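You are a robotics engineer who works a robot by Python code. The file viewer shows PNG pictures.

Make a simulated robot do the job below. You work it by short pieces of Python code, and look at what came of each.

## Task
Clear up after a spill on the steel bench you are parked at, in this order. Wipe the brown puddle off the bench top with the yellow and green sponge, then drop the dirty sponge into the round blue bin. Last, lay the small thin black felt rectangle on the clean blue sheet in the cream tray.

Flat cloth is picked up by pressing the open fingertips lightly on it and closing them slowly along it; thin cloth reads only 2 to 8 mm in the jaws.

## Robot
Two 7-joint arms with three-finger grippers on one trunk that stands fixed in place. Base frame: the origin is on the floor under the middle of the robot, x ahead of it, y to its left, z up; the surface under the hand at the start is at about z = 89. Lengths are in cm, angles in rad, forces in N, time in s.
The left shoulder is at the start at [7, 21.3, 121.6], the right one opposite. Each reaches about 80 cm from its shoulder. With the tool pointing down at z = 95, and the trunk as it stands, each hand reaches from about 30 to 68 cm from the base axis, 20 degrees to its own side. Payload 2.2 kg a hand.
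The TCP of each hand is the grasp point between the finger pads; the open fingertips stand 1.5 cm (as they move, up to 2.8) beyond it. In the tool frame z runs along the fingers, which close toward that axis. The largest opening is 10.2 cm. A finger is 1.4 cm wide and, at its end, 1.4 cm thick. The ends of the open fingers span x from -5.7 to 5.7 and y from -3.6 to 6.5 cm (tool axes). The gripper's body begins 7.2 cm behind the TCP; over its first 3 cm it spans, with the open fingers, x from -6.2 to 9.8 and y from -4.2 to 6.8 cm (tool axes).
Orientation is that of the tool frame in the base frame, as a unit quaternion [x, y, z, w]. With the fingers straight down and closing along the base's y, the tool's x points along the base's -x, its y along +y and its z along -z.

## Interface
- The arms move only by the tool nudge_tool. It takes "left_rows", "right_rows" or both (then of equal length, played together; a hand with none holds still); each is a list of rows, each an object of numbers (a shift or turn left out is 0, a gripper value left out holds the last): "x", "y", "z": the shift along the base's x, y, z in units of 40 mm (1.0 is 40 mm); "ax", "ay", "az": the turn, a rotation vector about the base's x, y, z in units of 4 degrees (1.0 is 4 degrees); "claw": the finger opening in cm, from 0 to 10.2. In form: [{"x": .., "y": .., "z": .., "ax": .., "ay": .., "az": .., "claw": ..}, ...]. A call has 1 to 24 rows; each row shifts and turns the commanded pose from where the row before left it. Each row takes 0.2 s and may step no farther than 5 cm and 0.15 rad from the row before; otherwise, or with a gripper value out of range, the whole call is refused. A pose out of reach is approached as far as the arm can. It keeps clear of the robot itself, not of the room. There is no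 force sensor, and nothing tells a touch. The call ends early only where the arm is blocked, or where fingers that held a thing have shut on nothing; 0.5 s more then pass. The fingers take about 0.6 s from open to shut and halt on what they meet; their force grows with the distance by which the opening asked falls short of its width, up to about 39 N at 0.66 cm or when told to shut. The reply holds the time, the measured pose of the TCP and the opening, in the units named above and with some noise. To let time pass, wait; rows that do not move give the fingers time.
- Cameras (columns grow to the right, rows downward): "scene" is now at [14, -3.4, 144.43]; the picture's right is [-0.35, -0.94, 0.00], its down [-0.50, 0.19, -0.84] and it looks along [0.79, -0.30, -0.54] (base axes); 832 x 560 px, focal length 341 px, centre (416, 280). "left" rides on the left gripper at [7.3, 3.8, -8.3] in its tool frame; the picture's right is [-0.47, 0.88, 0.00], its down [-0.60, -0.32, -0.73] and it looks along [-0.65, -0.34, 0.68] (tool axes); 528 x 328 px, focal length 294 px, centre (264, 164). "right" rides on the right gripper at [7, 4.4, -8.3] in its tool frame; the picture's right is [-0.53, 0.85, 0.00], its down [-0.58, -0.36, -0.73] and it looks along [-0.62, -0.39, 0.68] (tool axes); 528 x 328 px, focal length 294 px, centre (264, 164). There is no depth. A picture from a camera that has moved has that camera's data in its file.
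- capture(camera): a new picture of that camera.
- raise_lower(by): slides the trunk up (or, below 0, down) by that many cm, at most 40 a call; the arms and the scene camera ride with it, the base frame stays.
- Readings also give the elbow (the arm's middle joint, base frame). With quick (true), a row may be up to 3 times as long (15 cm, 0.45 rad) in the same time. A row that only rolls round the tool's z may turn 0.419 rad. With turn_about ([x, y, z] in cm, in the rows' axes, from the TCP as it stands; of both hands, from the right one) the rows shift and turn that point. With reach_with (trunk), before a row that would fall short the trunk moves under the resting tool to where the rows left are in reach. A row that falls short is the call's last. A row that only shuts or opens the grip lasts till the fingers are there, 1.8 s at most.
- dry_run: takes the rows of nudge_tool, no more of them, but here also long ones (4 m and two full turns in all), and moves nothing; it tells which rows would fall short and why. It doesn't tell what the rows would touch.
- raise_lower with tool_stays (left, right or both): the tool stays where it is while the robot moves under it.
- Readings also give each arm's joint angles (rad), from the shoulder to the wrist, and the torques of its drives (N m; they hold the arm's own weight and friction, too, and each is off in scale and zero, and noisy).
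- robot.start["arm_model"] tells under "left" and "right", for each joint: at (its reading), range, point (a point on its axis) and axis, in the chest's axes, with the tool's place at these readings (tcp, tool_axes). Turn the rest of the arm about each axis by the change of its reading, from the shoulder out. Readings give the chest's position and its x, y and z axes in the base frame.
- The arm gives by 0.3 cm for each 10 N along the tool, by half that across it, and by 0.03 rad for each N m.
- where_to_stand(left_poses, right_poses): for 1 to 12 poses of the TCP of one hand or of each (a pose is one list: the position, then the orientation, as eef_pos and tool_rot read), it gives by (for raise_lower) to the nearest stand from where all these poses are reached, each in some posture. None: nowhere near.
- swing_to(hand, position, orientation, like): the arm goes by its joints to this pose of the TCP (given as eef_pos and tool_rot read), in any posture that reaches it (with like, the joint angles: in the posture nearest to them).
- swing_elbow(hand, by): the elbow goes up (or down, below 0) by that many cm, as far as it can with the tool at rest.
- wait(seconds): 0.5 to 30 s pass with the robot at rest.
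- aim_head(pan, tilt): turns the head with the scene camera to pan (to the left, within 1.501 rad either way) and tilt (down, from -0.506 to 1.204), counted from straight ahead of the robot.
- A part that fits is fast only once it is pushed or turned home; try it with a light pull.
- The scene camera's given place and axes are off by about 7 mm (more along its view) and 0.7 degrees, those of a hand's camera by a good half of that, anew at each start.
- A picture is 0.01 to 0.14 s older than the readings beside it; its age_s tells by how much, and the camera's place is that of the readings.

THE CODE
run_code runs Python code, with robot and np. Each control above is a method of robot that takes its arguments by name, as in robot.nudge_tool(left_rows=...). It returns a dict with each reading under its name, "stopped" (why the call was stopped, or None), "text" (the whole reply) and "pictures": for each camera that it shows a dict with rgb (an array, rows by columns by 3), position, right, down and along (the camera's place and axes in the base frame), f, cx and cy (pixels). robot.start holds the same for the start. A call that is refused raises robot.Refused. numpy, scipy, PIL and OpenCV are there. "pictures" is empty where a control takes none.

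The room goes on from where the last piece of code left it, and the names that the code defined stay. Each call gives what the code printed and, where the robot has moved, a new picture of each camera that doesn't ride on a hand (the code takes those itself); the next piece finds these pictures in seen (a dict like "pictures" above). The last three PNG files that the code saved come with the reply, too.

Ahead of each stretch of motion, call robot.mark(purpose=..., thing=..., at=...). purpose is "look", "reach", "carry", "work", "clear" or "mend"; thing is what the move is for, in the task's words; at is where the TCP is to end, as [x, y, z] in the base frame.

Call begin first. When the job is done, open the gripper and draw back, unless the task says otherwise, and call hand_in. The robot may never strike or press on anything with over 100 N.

Request:
begin()

```text
The code runs in /workdir/runs/start0.
t: 0.0
left_eef_pos: [34.71, -4.15, 140.49]
left_tool_rot: [-0.002, 1.0, -0.001, 0.0]
left_opening: 9.99
left_joint angles: [2.656, -0.082, -1.834, 0.862, -0.497, 2.011, -2.089]
left_joint torques: [10.85, 8.45, 2.98, -4.18, 0.01, 0.02, -0.01]
left_elbow: [21.68, 16.13, 147.74]
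right_eef_pos: [29.59, -38.36, 137.33]
right_tool_rot: [-0.001, 1.0, 0.0, 0.0]
right_opening: 9.98
right_joint angles: [0.19, 2.414, 0.286, 1.487, -0.686, 2.011, -2.972]
right_joint torques: [3.17, 11.82, 4.35, -3.64, 0.18, -0.03, -0.08]
right_elbow: [5.3, -40.75, 144.72]
trunk travel left (down, up): [-75.3, 18.7]
chest position: [-0.01, -0.18, 121.56]
chest axes: [[1.0, 0.0004, 0.0], [-0.0004, 1.0, 0.0], [0.0, 0.0, 1.0]]
head pan, tilt: [-0.361, 0.567]
at 0 s; pictures: scene
```

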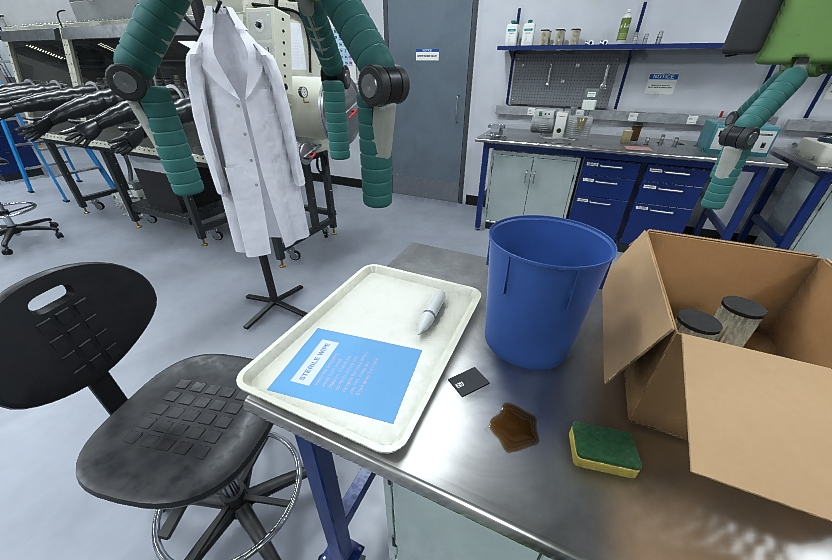

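```python
from PIL import Image
import json
print(robot.start.keys())
print(robot.start['text'])
print(robot.start['arm_model'])
P={}
for c in ['scene','left','right']:
    r=robot.capture(camera=c)
    p=r['pictures'][c]
    P[c]=p
    print(c,{k:v for k,v in p.items() if k!='rgb'})
im=Image.fromarray(P['scene']['rgb']).crop((220,190,832,560)).resize((1836,1110),Image.LANCZOS); im.save('s.png')
Image.fromarray(P['left']['rgb']).resize((1056,656),Image.LANCZOS).save('l.png')
Image.fromarray(P['right']['rgb']).resize((1056,656),Image.LANCZOS).save('r.png')
```

```text
dict_keys(['stopped', 'text', 't', 'left_eef_pos', 'left_tool_rot', 'left_opening', 'left_joint angles', 'left_joint torques', 'left_elbow', 'right_eef_pos', 'right_tool_rot', 'right_opening', 'right_joint angles', 'right_joint torques', 'right_elbow', 'trunk travel left (down, up)', 'chest position', 'chest axes', 'head pan, tilt', 'pictures', 'arm_model'])
t: 0.0
left_eef_pos: [34.71, -4.15, 140.49]
left_tool_rot: [-0.002, 1.0, -0.001, 0.0]
left_opening: 9.99
left_joint angles: [2.656, -0.082, -1.834, 0.862, -0.497, 2.011, -2.089]
left_joint torques: [10.85, 8.45, 2.98, -4.18, 0.01, 0.02, -0.01]
left_elbow: [21.68, 16.13, 147.74]
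right_eef_pos: [29.59, -38.36, 137.33]
right_tool_rot: [-0.001, 1.0, 0.0, 0.0]
right_opening: 9.98
right_joint angles: [0.19, 2.414, 0.286, 1.487, -0.686, 2.011, -2.972]
right_joint torques: [3.17, 11.82, 4.35, -3.64, 0.18, -0.03, -0.08]
right_elbow: [5.3, -40.75, 144.72]
trunk travel left (down, up): [-75.3, 18.7]
chest position: [-0.01, -0.18, 121.56]
chest axes: [[1.0, 0.0004, 0.0], [-0.0004, 1.0, 0.0], [0.0, 0.0, 1.0]]
head pan, tilt: [-0.361, 0.567]
{'left': {'at': [2.65639, -0.08238, -1.83452, 0.86289, -0.49707, 2.00992, -2.08846], 'range': [[-1.15192, 2.96706], [-0.40143, 2.56563], [-2.56563, 2.56563], [0.03491, 2.51327], [-2.86234, 2.86234], [-2.00713, 2.00713], [-3.00197, 3.00197]], 'point': [[7.0, 14.62, 0.0], [7.0, 21.33, 0.0], [11.21, 20.58, 7.98], [21.58, 16.08, 26.04], [26.23, 10.71, 32.13], [34.74, -4.14, 40.22], [34.74, -4.16, 34.72]], 'axis': [[0.0, -1.0, 0.0], [-0.8845, 0.0, 0.4664], [-0.4649, 0.0823, -0.8815], [0.864, 0.2597, -0.4314], [-0.4492, 0.7845, -0.4274], [0.8679, 0.4968, -0.0003], [-0.001, 0.0023, 1.0]], 'slides': [False, False, False, False, False, False, False], 'tcp': [34.76, -4.19, 18.87], 'tool_axes': [[-1.0, -0.0023, -0.001], [-0.0023, 1.0, -0.0023], [0.001, -0.0023, -1.0]]}, 'right': {'at': [0.19094, 2.41431, 0.28536, 1.48702, -0.68591, 2.00992, -2.97177], 'range': [[-1.15192, 2.96706], [-0.40143, 2.56563], [-2.56563, 2.56563], [0.03491, 2.51327], [-2.86234, 2.86234], [-2.00713, 2.00713], [-3.00197, 3.00197]], 'point': [[7.0, -14.62, 0.0], [7.0, -21.33, 0.0], [5.72, -27.34, 6.64], [5.33, -40.78, 23.17], [12.65, -41.36, 28.98], [29.53, -38.44, 37.04], [29.53, -38.44, 31.54]], 'axis': [[0.0, -1.0, 0.0], [-0.9818, 0.0, -0.1897], [-0.1417, -0.6648, 0.7334], [-0.3975, 0.7168, 0.5729], [0.8916, 0.154, 0.4259], [-0.1701, 0.9854, -0.0002], [0.0008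, -0.0001, -1.0]], 'slides': [False, False, False, False, False, False, False], 'tcp': [29.55, -38.44, 15.69], 'tool_axes': [[-1.0, -0.0011, -0.0008], [-0.0011, 1.0, -0.0001], [0.0008, -0.0001, -1.0]]}}
scene {'position': array([ 14.  ,  -3.4 , 144.43]), 'right': array([-0.3535, -0.9354,  0.    ]), 'down': array([-0.5026,  0.1899, -0.8434]), 'along': array([ 0.789 , -0.2981, -0.5373]), 'f': 340.7, 'cx': 416.0, 'cy': 280.0, 'age_s': 0.109}
left {'position': array([ 27.32,  -0.25, 148.92]), 'right': array([ 0.4623,  0.8868, -0.0026]), 'down': array([ 0.6043, -0.3129,  0.7328]), 'along': array([ 0.6489, -0.3403, -0.6805]), 'f': 293.6, 'cx': 264.0, 'cy': 164.0, 'age_s': 0.117}
right {'position': array([ 22.64, -33.93, 145.59]), 'right': array([5.333e-01, 8.459e-01, 5.000e-04]), 'down': array([ 0.577 , -0.3642,  0.731 ]), 'along': array([ 0.6185, -0.3896, -0.6825]), 'f': 293.6, 'cx': 264.0, 'cy': 164.0, 'age_s': 0.115}
at 0 s; pictures: s.png, l.png, r.png
```

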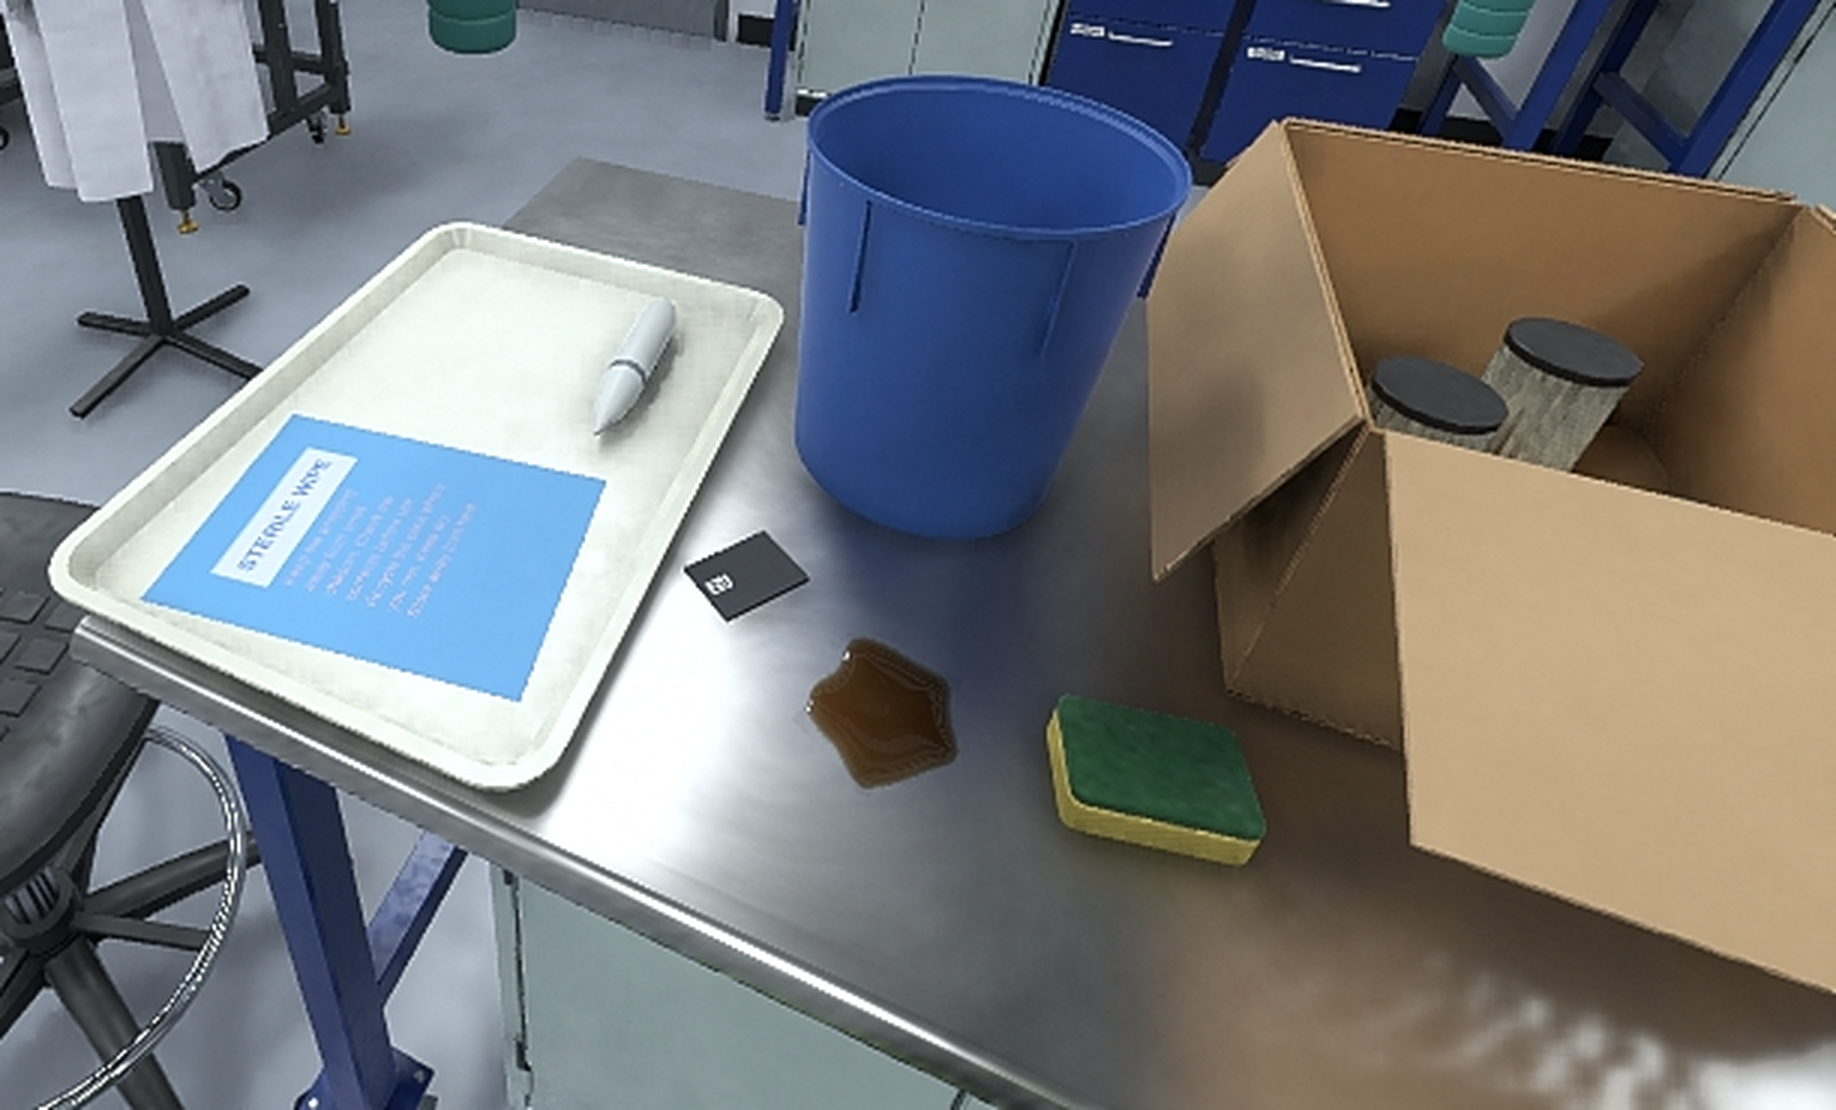

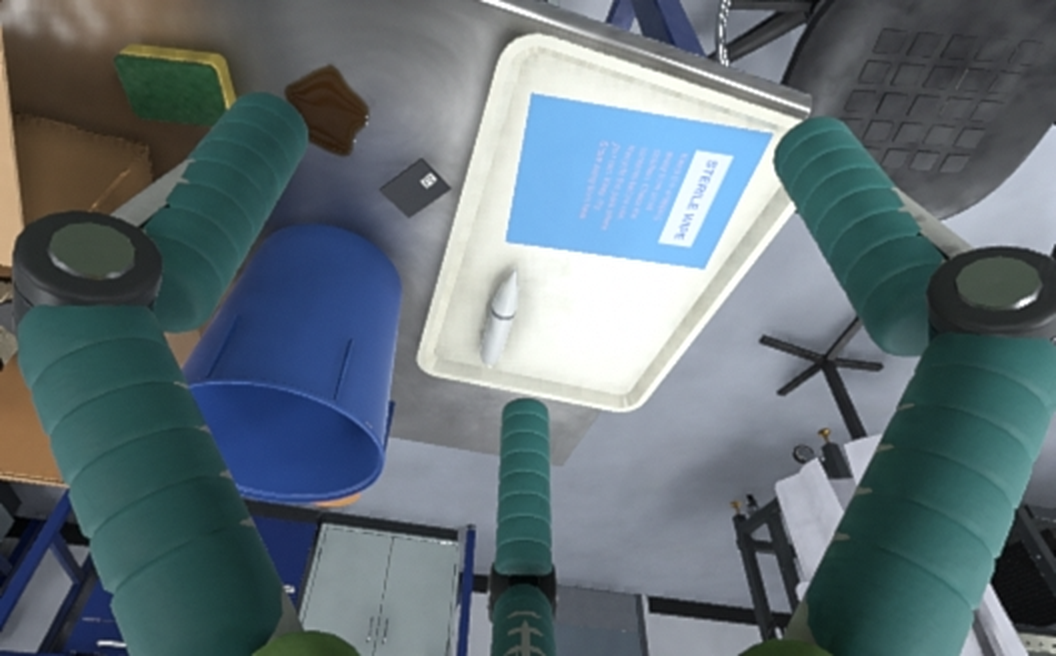

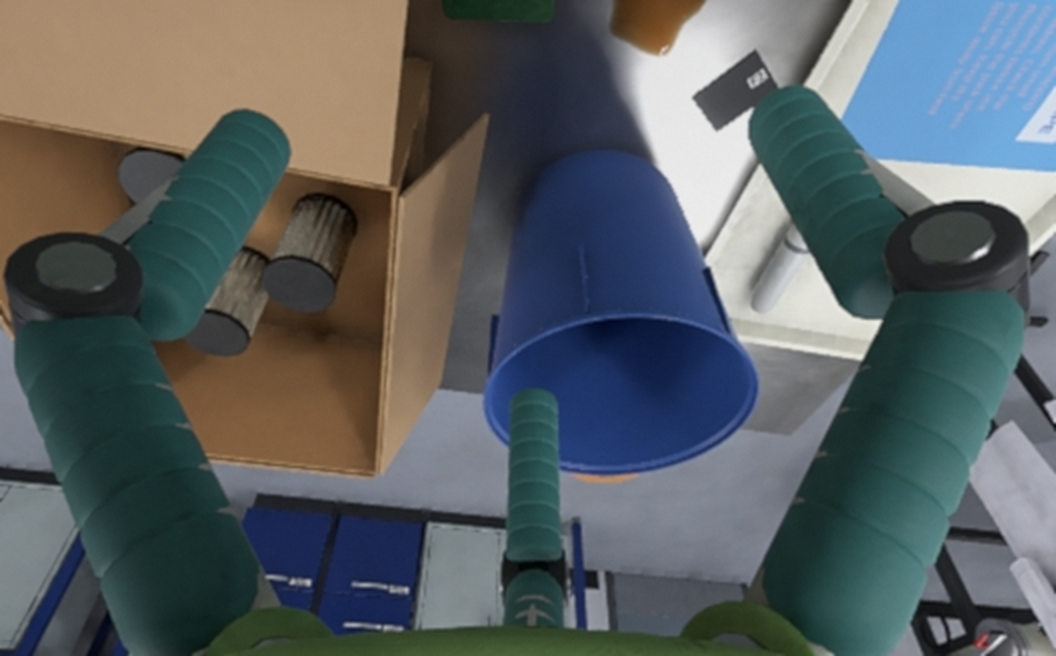

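```python
def ray(p,u,v):
    d=np.array(p['along'])+np.array(p['right'])*(u-p['cx'])/p['f']+np.array(p['down'])*(v-p['cy'])/p['f']
    return np.array(p['position']),d/np.linalg.norm(d)
def onz(p,u,v,z):
    o,d=ray(p,u,v); return o+d*(z-o[2])/d[2]
def tri(*obs):
    A=np.zeros((3,3));b=np.zeros(3);rs=[]
    for p,u,v in obs:
        o,d=ray(p,u,v);M=np.eye(3)-np.outer(d,d);A+=M;b+=M@o;rs.append((o,M))
    x=np.linalg.solve(A,b)
    return x.round(2),[round(float(np.linalg.norm(M@(x-o))),2) for o,M in rs]
def proj(p,X):
    d=np.array(X)-np.array(p['position']);z=d@np.array(p['along'])
    return np.array([p['cx']+p['f']*(d@np.array(p['right']))/z,p['cy']+p['f']*(d@np.array(p['down']))/z])
S=lambda u,v:(P['scene'],220+u/3,190+v/3)
L=lambda u,v:(P['left'],u/2,v/2)
Rr=lambda u,v:(P['right'],u/2,v/2)
print('felt far',tri(S(765,531),L(409,217),Rr(717,130)))
print('felt right',tri(S(809,578),L(380,188),Rr(693,97)))
print('felt near',tri(S(728,621),L(423,158),Rr(756,50)))
print('felt left',tri(S(684,569),L(451,188)))
print('sheet',tri(S(606,481),L(506,241),Rr(848,157)),tri(S(521,701),L(531,94)),tri(S(143,599),L(773,133)),tri(S(294,414),L(704,268)))
print('puddle',tri(S(860,639),L(347,154),Rr(660,54)),tri(S(866,788),L(331,65)),tri(S(957,755),L(285,92)))
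print('sponge top',tri(S(1063,697),Rr(552,20)),tri(S(1228,727),L(136,120),Rr(445,18)),tri(S(1264,838),L(116,57)),tri(S(1073,797),L(215,66)))
print('box corner near-left top',tri(S(1372,425),Rr(395,190)))
print('box far-left top',tri(S(1280,122),Rr(378,474)))
print('left flap near',tri(S(1156,581),Rr(488,114)))
print('box bottom',tri(S(1228,690),Rr(431,62),L(150,147)))
for n,uv in dict(a=(1063,697),b=(1228,727),c=(1264,838),d=(1073,797)).items(): print(n,onz(*S(*uv),92).round(1))
for n,uv in dict(a=(1062,824),b=(1245,866)).items(): print(n,onz(*S(*uv),89).round(1))
for z in (95,100,105,110): print(z,onz(*S(1412,845),z).round(1))
def crop(p,box,k,name):
    Image.fromarray(p['rgb']).crop(box).resize(((box[2]-box[0])*k,(box[3]-box[1])*k),Image.BICUBIC).save(name)
crop(P['scene'],(430,350,670,500),6,'s.png')
crop(P['left'],(40,0,240,120),7,'l.png')
```

```text
felt far (array([ 59.03, -33.83,  88.84]), [0.61, 0.59, 0.23])
felt right (array([ 54.28, -34.64,  88.59]), [0.59, 0.42, 0.26])
felt near (array([ 53.44, -27.94,  88.08]), [0.63, 0.52, 0.25])
felt left (array([ 60.99, -29.05,  84.02]), [0.18, 0.18])
sheet (array([ 65.88, -23.73,  92.  ]), [1.36, 0.45, 0.93]) (array([ 54.67, -14.17,  84.02]), [0.17, 0.17]) (array([72.07,  9.17, 84.33]), [0.09, 0.09]) (array([89.53, -3.75, 84.04]), [0.15, 0.15])
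puddle (array([ 49.29, -35.79,  87.43]), [0.46, 0.45, 0.18]) (array([ 41.83, -32.51,  83.24]), [0.15, 0.15]) (array([ 41.87, -39.52,  82.77]), [0.2, 0.2])
sponge top (array([ 39.3 , -42.38,  91.32]), [0.52, 0.52]) (array([ 34.65, -50.3 ,  91.12]), [0.63, 0.58, 0.26]) (array([ 30.16, -51.02,  85.59]), [0.14, 0.14]) (array([ 35.52, -41.76,  86.71]), [0.1, 0.1])
box corner near-left top (array([ 37.36, -54.67, 109.9 ]), [0.39, 0.39])
box far-left top (array([ 65.64, -82.29, 110.55]), [0.5, 0.5])
left flap near (array([ 41.95, -50.79,  94.96]), [0.51, 0.51])
box bottom (array([ 37.87, -54.98,  87.82]), [0.71, 0.3, 0.61])
a [ 38.4 -41.9  92. ]
b [ 33.7 -49.2  92. ]
c [ 28.4 -45.7  92. ]
d [ 33.5 -38.1  92. ]
a [ 33.7 -38.5  89. ]
b [ 28.5 -45.9  89. ]
95 [ 24.8 -49.6  95. ]
100 [ 23.7 -44.9 100. ]
105 [ 22.6 -40.2 105. ]
110 [ 21.5 -35.6 110. ]
at 0 s; pictures: s.png, l.png
```

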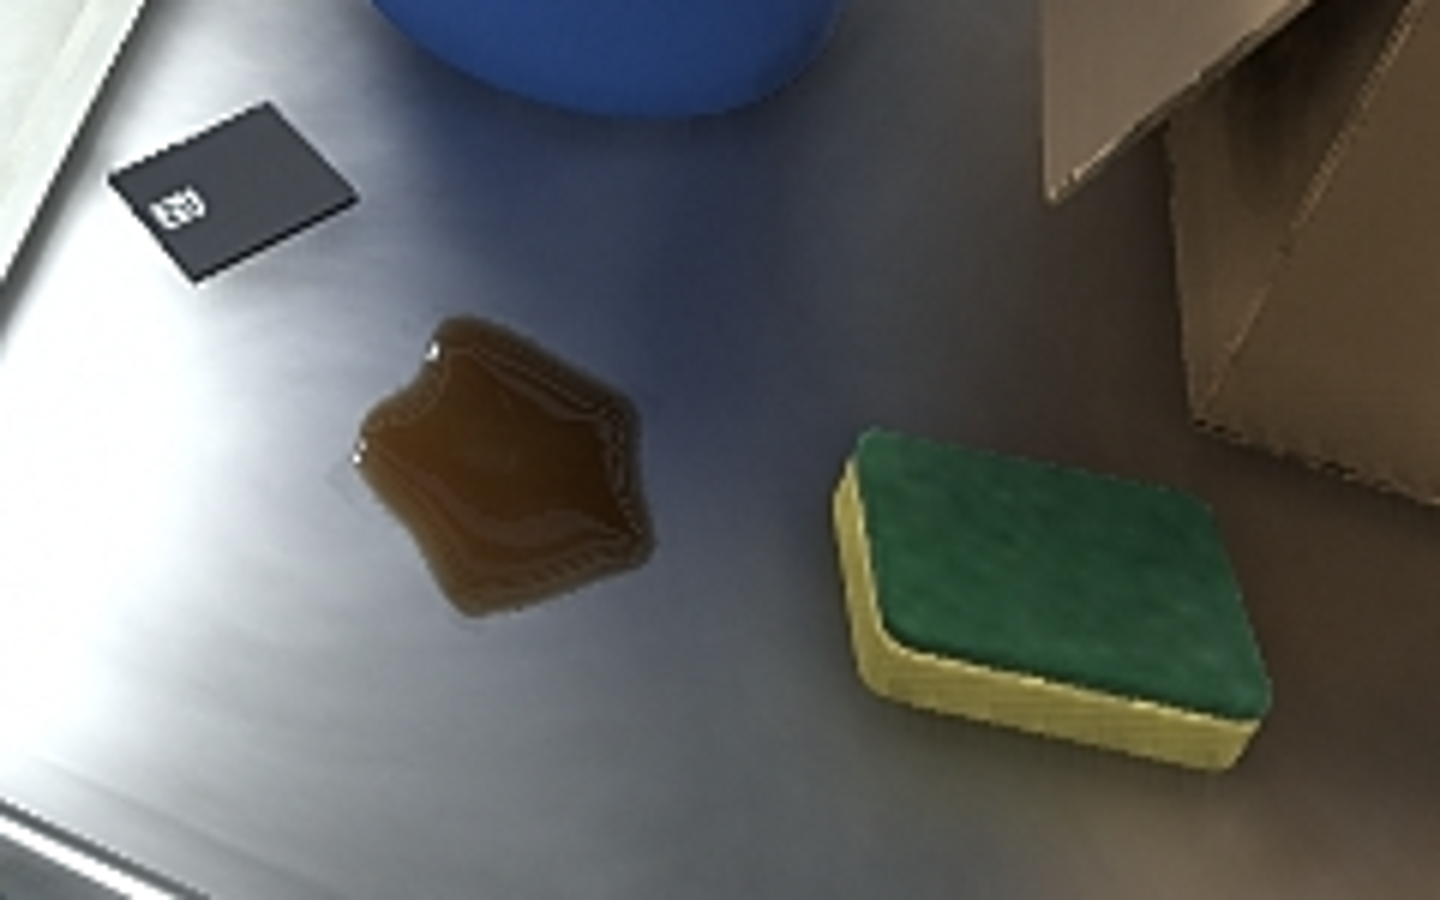

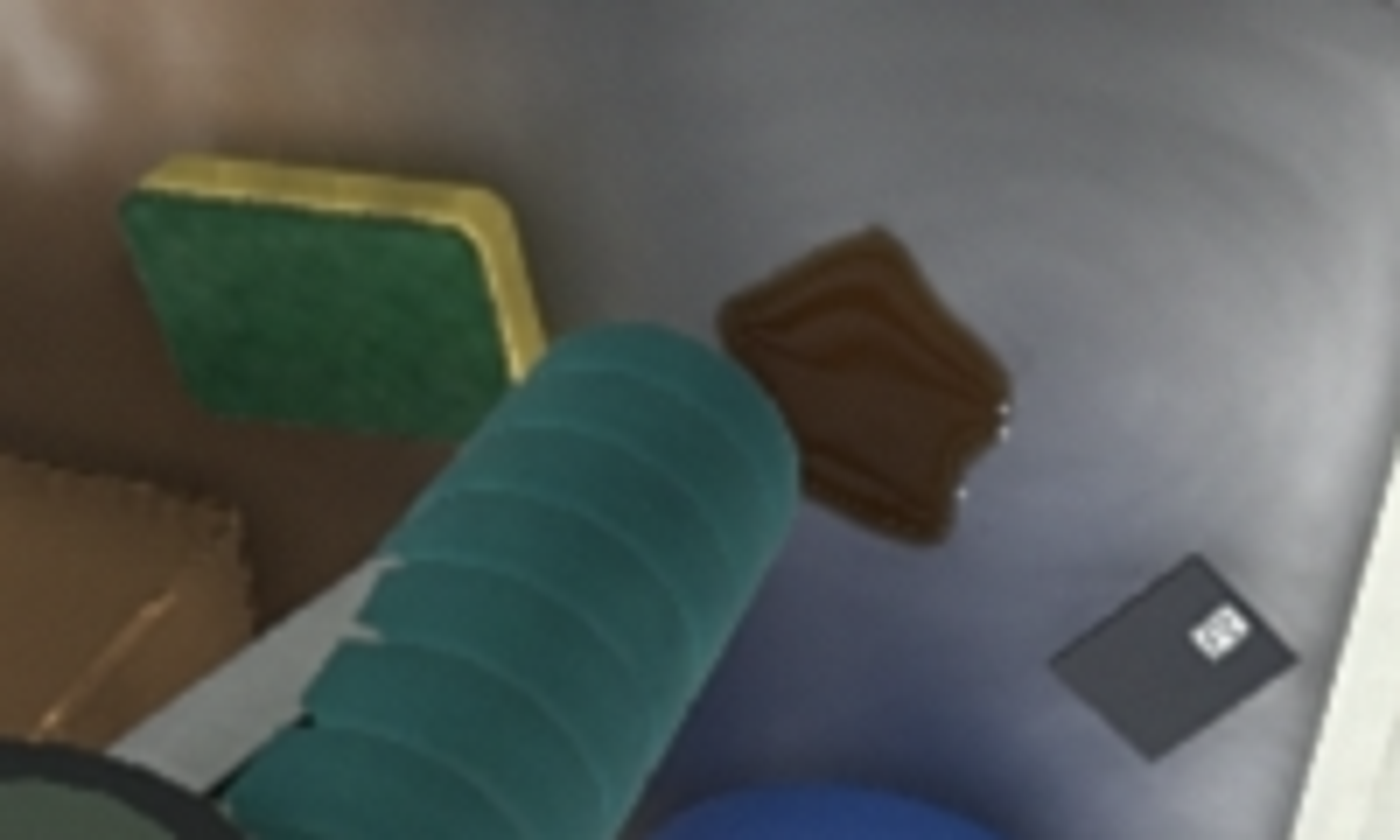

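```python
from scipy.spatial.transform import Rotation as Rot
from scipy.optimize import least_squares
def plane(p,a,b):
    o,d1=ray(p,*a);_,d2=ray(p,*b);n=np.cross(d1,d2);return o,n/np.linalg.norm(n)
o,n=plane(P['right'],(390/2,186/2),(408/2,0))
for uv in [(1386,432),(1412,845)]:
    oo,d=ray(*S(*uv)); t=((o-oo)@n)/(d@n); print('flap',(oo+t*d).round(1))
# bin rim
sp=[(808,125),(850,86),(930,75),(1030,84),(1130,120),(1190,180),(1150,226),(1060,240),(960,230),(870,198),(825,160)]
rp=[(485,400),(510,352),(560,324),(620,314),(690,322),(740,352),(758,388),(735,430),(680,463),(610,475),(500,440)]
def res(x):
    r=[]
    for u in sp: r.append(np.linalg.norm(onz(*S(*u),x[2])[:2]-x[:2])-x[3])
    for u in rp: r.append(np.linalg.norm(onz(*Rr(*u),x[2])[:2]-x[:2])-x[3])
    return r
s=least_squares(res,[60,-48,112,10]);print('bin',s.x.round(1),np.round(s.fun,1))
for u in [(797,440),(850,505),(950,540),(1020,522)]: print('binfoot',onz(*S(*u),89).round(1))
for u in [(606,481),(521,701),(143,599),(294,414)]: print('sheet',onz(*S(*u),89.5).round(1))
for u in [(783,310),(545,780),(480,790),(50,575)]: print('tray',onz(*S(*u),91.5).round(1))
S2=lambda u,v:(P['scene'],430+u/6,350+v/6)
for u in [(268,100),(360,198),(197,281),(107,178)]: print('felt',onz(*S2(*u),89.2).round(1))
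for u in [(460,313),(635,400),(655,555),(470,617),(357,440)]: print('puddle',onz(*S2(*u),89).round(1))
for u in [(90,615),(600,875),(1080,1090)]: print('edge',onz(*S(*u),89).round(1))
r=robot.dry_run(right_rows=[dict(x=(35-29.6)/4,y=(-41+38.4)/4,z=(112-137.3)/4,az=-33.5/4),dict(x=-1/4,y=-2/4,z=-20/4)])
print(r)
```

```text
flap [ 35.2 -52.2 111.6]
flap [ 22.5 -39.7 105.6]
bin [ 63.5 -50.6 114.6  12.2] [-0.6 -0.3 -0.2  0.1 -0.1  0.4  0.7  0.8  0.7  0.1 -0.7 -0.7 -0.4 -0.3
 -0.4 -0.3 -0.2  0.4  0.4  0.6  0.4 -0.3]
binfoot [ 65.8 -40.8  89. ]
binfoot [ 58.2 -40.9  89. ]
binfoot [ 52.7 -45.6  89. ]
binfoot [ 52.4 -51.5  89. ]
sheet [ 66.4 -24.7  89.5]
sheet [ 50.9 -13.   89.5]
sheet [67.1  8.2 89.5]
sheet [82.6 -3.6 89.5]
tray [ 79.1 -46.9  91.5]
tray [ 44.6 -12.5  91.5]
tray [45.3 -9.  91.5]
tray [69.4 13.4 91.5]
felt [ 58.1 -33.6  89.2]
felt [ 53.1 -34.3  89.2]
felt [ 52.  -27.6  89.2]
felt [ 56.9 -26.6  89.2]
puddle [ 48. -35.  89.]
puddle [ 43.3 -38.3  89. ]
puddle [ 38.9 -35.6  89. ]
puddle [ 39.2 -29.5  89. ]
puddle [ 45.1 -29.5  89. ]
edge [67.4 11.6 89. ]
edge [ 40.1 -13.9  89. ]
edge [ 23.8 -30.6  89. ]
{'stopped': None, 'text': 'every row is in reach', 'every row is in reach': '', 'pictures': {}}
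at 0 s; pictures: scene
```

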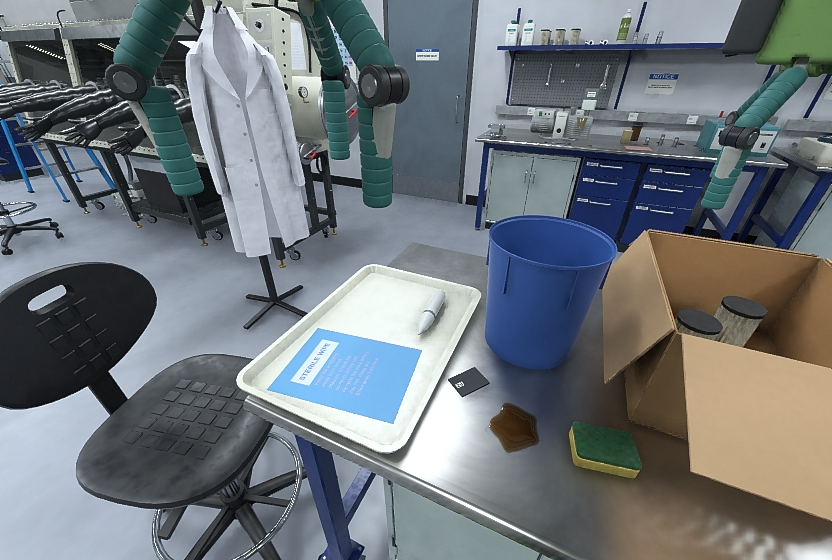

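```python
DOWN=Rot.from_quat([0,1,0,0])
def yawR(deg): return Rot.from_euler('z',deg,degrees=True)*DOWN
last=robot.start
cmd=dict(p=np.array(last['right_eef_pos'],float),R=Rot.from_quat(last['right_tool_rot']))
def show(r):
    print({k:r[k] for k in ['stopped','t','right_eef_pos','right_tool_rot','right_opening','right_joint angles','right_joint torques','right_elbow','chest position'] if k in r})
def to_rows(poses,claws=None):
    rows=[];p=cmd['p'];R=cmd['R']
    for i,(q,Q) in enumerate(poses):
        d=(np.array(q)-p)/4;w=np.degrees((Q*R.inv()).as_rotvec())/4
        row=dict(x=float(d[0]),y=float(d[1]),z=float(d[2]),ax=float(w[0]),ay=float(w[1]),az=float(w[2]))
        if claws is not None and claws[i] is not None: row['claw']=float(claws[i])
        rows.append(row);p=np.array(q,float);R=Q
    return rows
def ease(n):
    w=np.minimum(1,np.minimum((np.arange(n)+.7)/2.5,(n-np.arange(n)-.3)/2.5));return np.cumsum(w)/w.sum()
def line(q,Q=None,n=8,p=None,R=None):
    p=cmd['p'] if p is None else np.array(p,float);R=cmd['R'] if R is None else R
    Q=R if Q is None else Q
    w=(Q*R.inv()).as_rotvec()
    return [(p+(np.array(q)-p)*s,Rot.from_rotvec(w*s)*R) for s in ease(n)]
def go(poses,claws=None):
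    global last
    r=robot.nudge_tool(right_rows=to_rows(poses,claws))
    cmd['p']=np.array(poses[-1][0],float);cmd['R']=poses[-1][1]
    last=r;show(r)
    print('cmd',cmd['p'].round(2),'err',(np.array(r['right_eef_pos'])-cmd['p']).round(2),np.degrees((Rot.from_quat(r['right_tool_rot'])*cmd['R'].inv()).as_rotvec()).round(2))
    if r['stopped']: print(r['text'])
    return r
H=[]
def snap(name='r.png'):
    r=robot.capture(camera='right');p=r['pictures']['right'];H.append(p)
    Image.fromarray(p['rgb']).resize((1584,984),Image.BICUBIC).save(name)
    return p
tgt=[36.5,-39.5,103]
robot.mark(purpose='reach',thing='yellow and green sponge',at=tgt)
r=go(line(tgt,yawR(-33.5),n=11),[10.2]*11)
snap()
sc=robot.capture(camera='scene')['pictures']['scene'];SC=[sc]
crop(sc,(480,120,832,520),3,'s.png')
```

```text
{'stopped': None, 't': 2.9, 'right_eef_pos': [36.37, -39.72, 102.88], 'right_tool_rot': [0.289, 0.957, -0.001, 0.0], 'right_opening': 9.98, 'right_joint angles': [-0.138, 2.018, -0.07, 2.066, -1.262, 1.182, -2.107], 'right_joint torques': [5.64, 15.51, 7.02, -2.0, 0.21, -0.08, -0.01], 'right_elbow': [11.47, -48.29, 133.91], 'chest position': [-0.01, -0.18, 121.54]}
cmd [ 36.5 -39.5 103. ] err [-0.13 -0.22 -0.12] [-0.11  0.03 -0.11]
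at 3 s; pictures: scene, r.png, s.png
```

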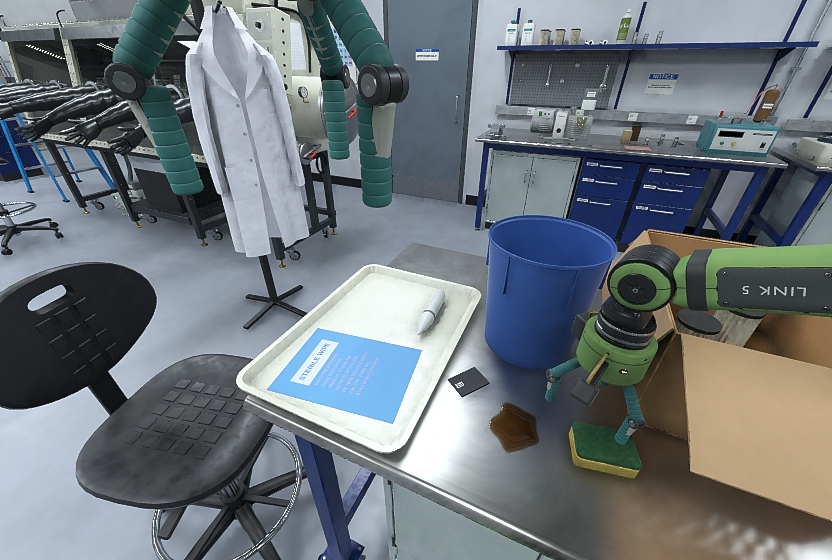

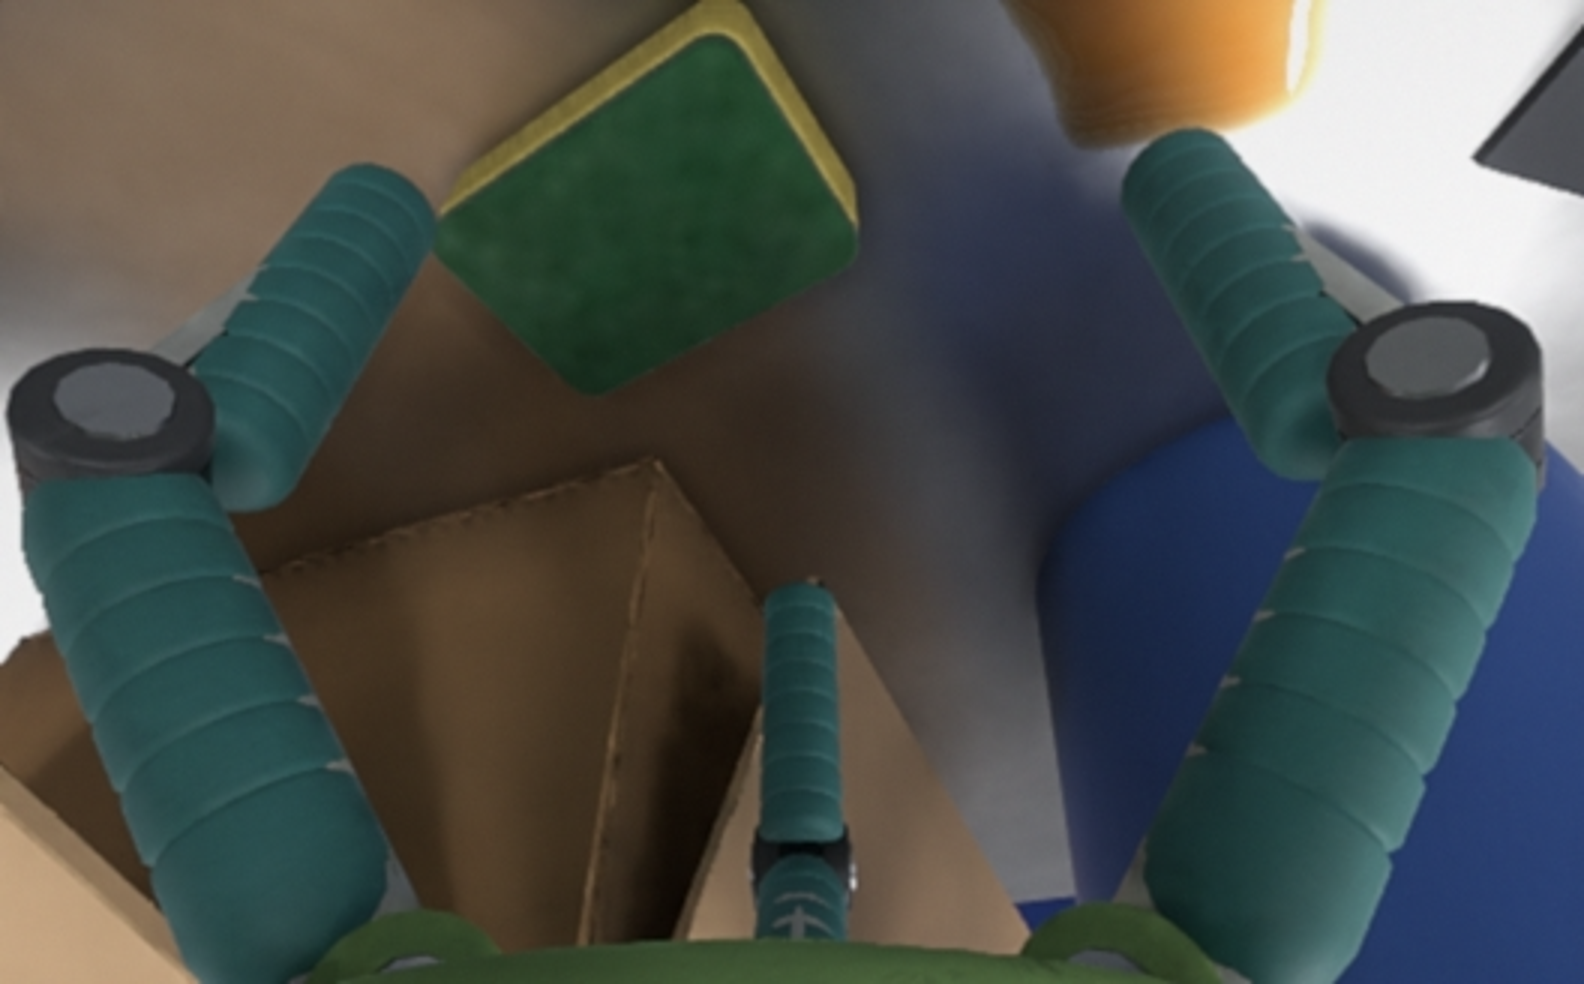

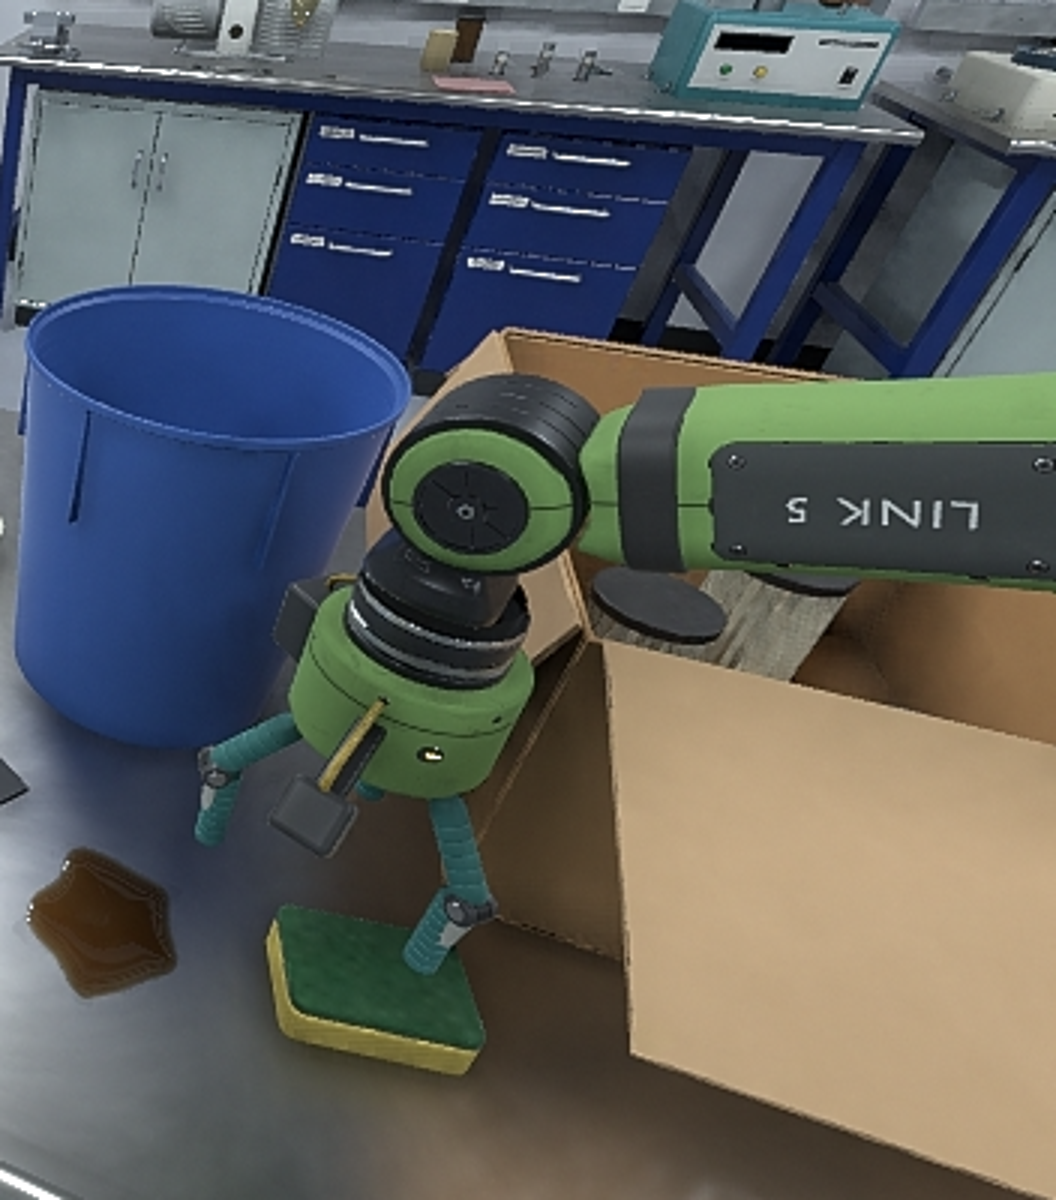

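```python
import cv2
from PIL import ImageDraw
def toolpts(r,pts):
    return np.array(r['right_eef_pos'])+Rot.from_quat(r['right_tool_rot']).apply(pts)
def overlay(p,pts,box,k,name,rad=2):
    im=Image.fromarray(p['rgb']).crop(box).resize(((box[2]-box[0])*k,(box[3]-box[1])*k),Image.BICUBIC);d=ImageDraw.Draw(im)
    for X in pts:
        u,v=(proj(p,X)-box[:2])*k;d.ellipse([u-rad,v-rad,u+rad,v+rad],fill='red')
    im.save(name)
pts=[]
for a in (90,210,330):
    c=5.75*np.array([np.cos(np.radians(a)),np.sin(np.radians(a)),0])
    for b in range(0,360,30): pts.append(c+[.7*np.cos(np.radians(b)),.7*np.sin(np.radians(b)),1.5])
for b in range(0,360,10): pts.append([4.2*np.cos(np.radians(b)),4.2*np.sin(np.radians(b)),-7.2])
pts.append([0,0,-21.35])
W=toolpts(last,np.array(pts))
overlay(H[0],W,(0,0,528,328),3,'r.png')
overlay(SC[0],W,(520,240,720,490),5,'s.png')
lc=robot.capture(camera='left')['pictures']['left']
overlay(lc,W,(0,0,264,250),4,'l.png')
print({k:v for k,v in H[0].items() if k!='rgb'})
H0=lambda u,v:(H[0],u/3,v/3)
print('felt right',tri(S2(360,198),H0(1478,159),Rr(693,97)),tri(H0(1478,159),Rr(693,97)))
print('box bottom',tri(S(1228,690),Rr(431,62),H0(657,459)))
print('left flap',tri(S(1156,581),Rr(488,114),H0(815,575)))
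```

```text
{'position': array([ 32.83, -32.06, 111.22]), 'right': array([9.121e-01, 4.099e-01, 8.000e-04]), 'down': array([ 0.2792, -0.6228,  0.7309]), 'along': array([ 0.3001, -0.6664, -0.6826]), 'f': 293.6, 'cx': 264.0, 'cy': 164.0, 'age_s': 0.102}
felt right (array([ 53.82, -34.58,  88.91]), [0.46, 0.1, 0.42]) (array([ 54.6 , -34.59,  88.23]), [0.16, 0.16])
box bottom (array([ 37.48, -54.63,  88.33]), [0.52, 0.37, 0.21])
left flap (array([ 41.92, -50.72,  95.11]), [0.55, 0.48, 0.09])
at 3 s; pictures: r.png, s.png, l.png
```

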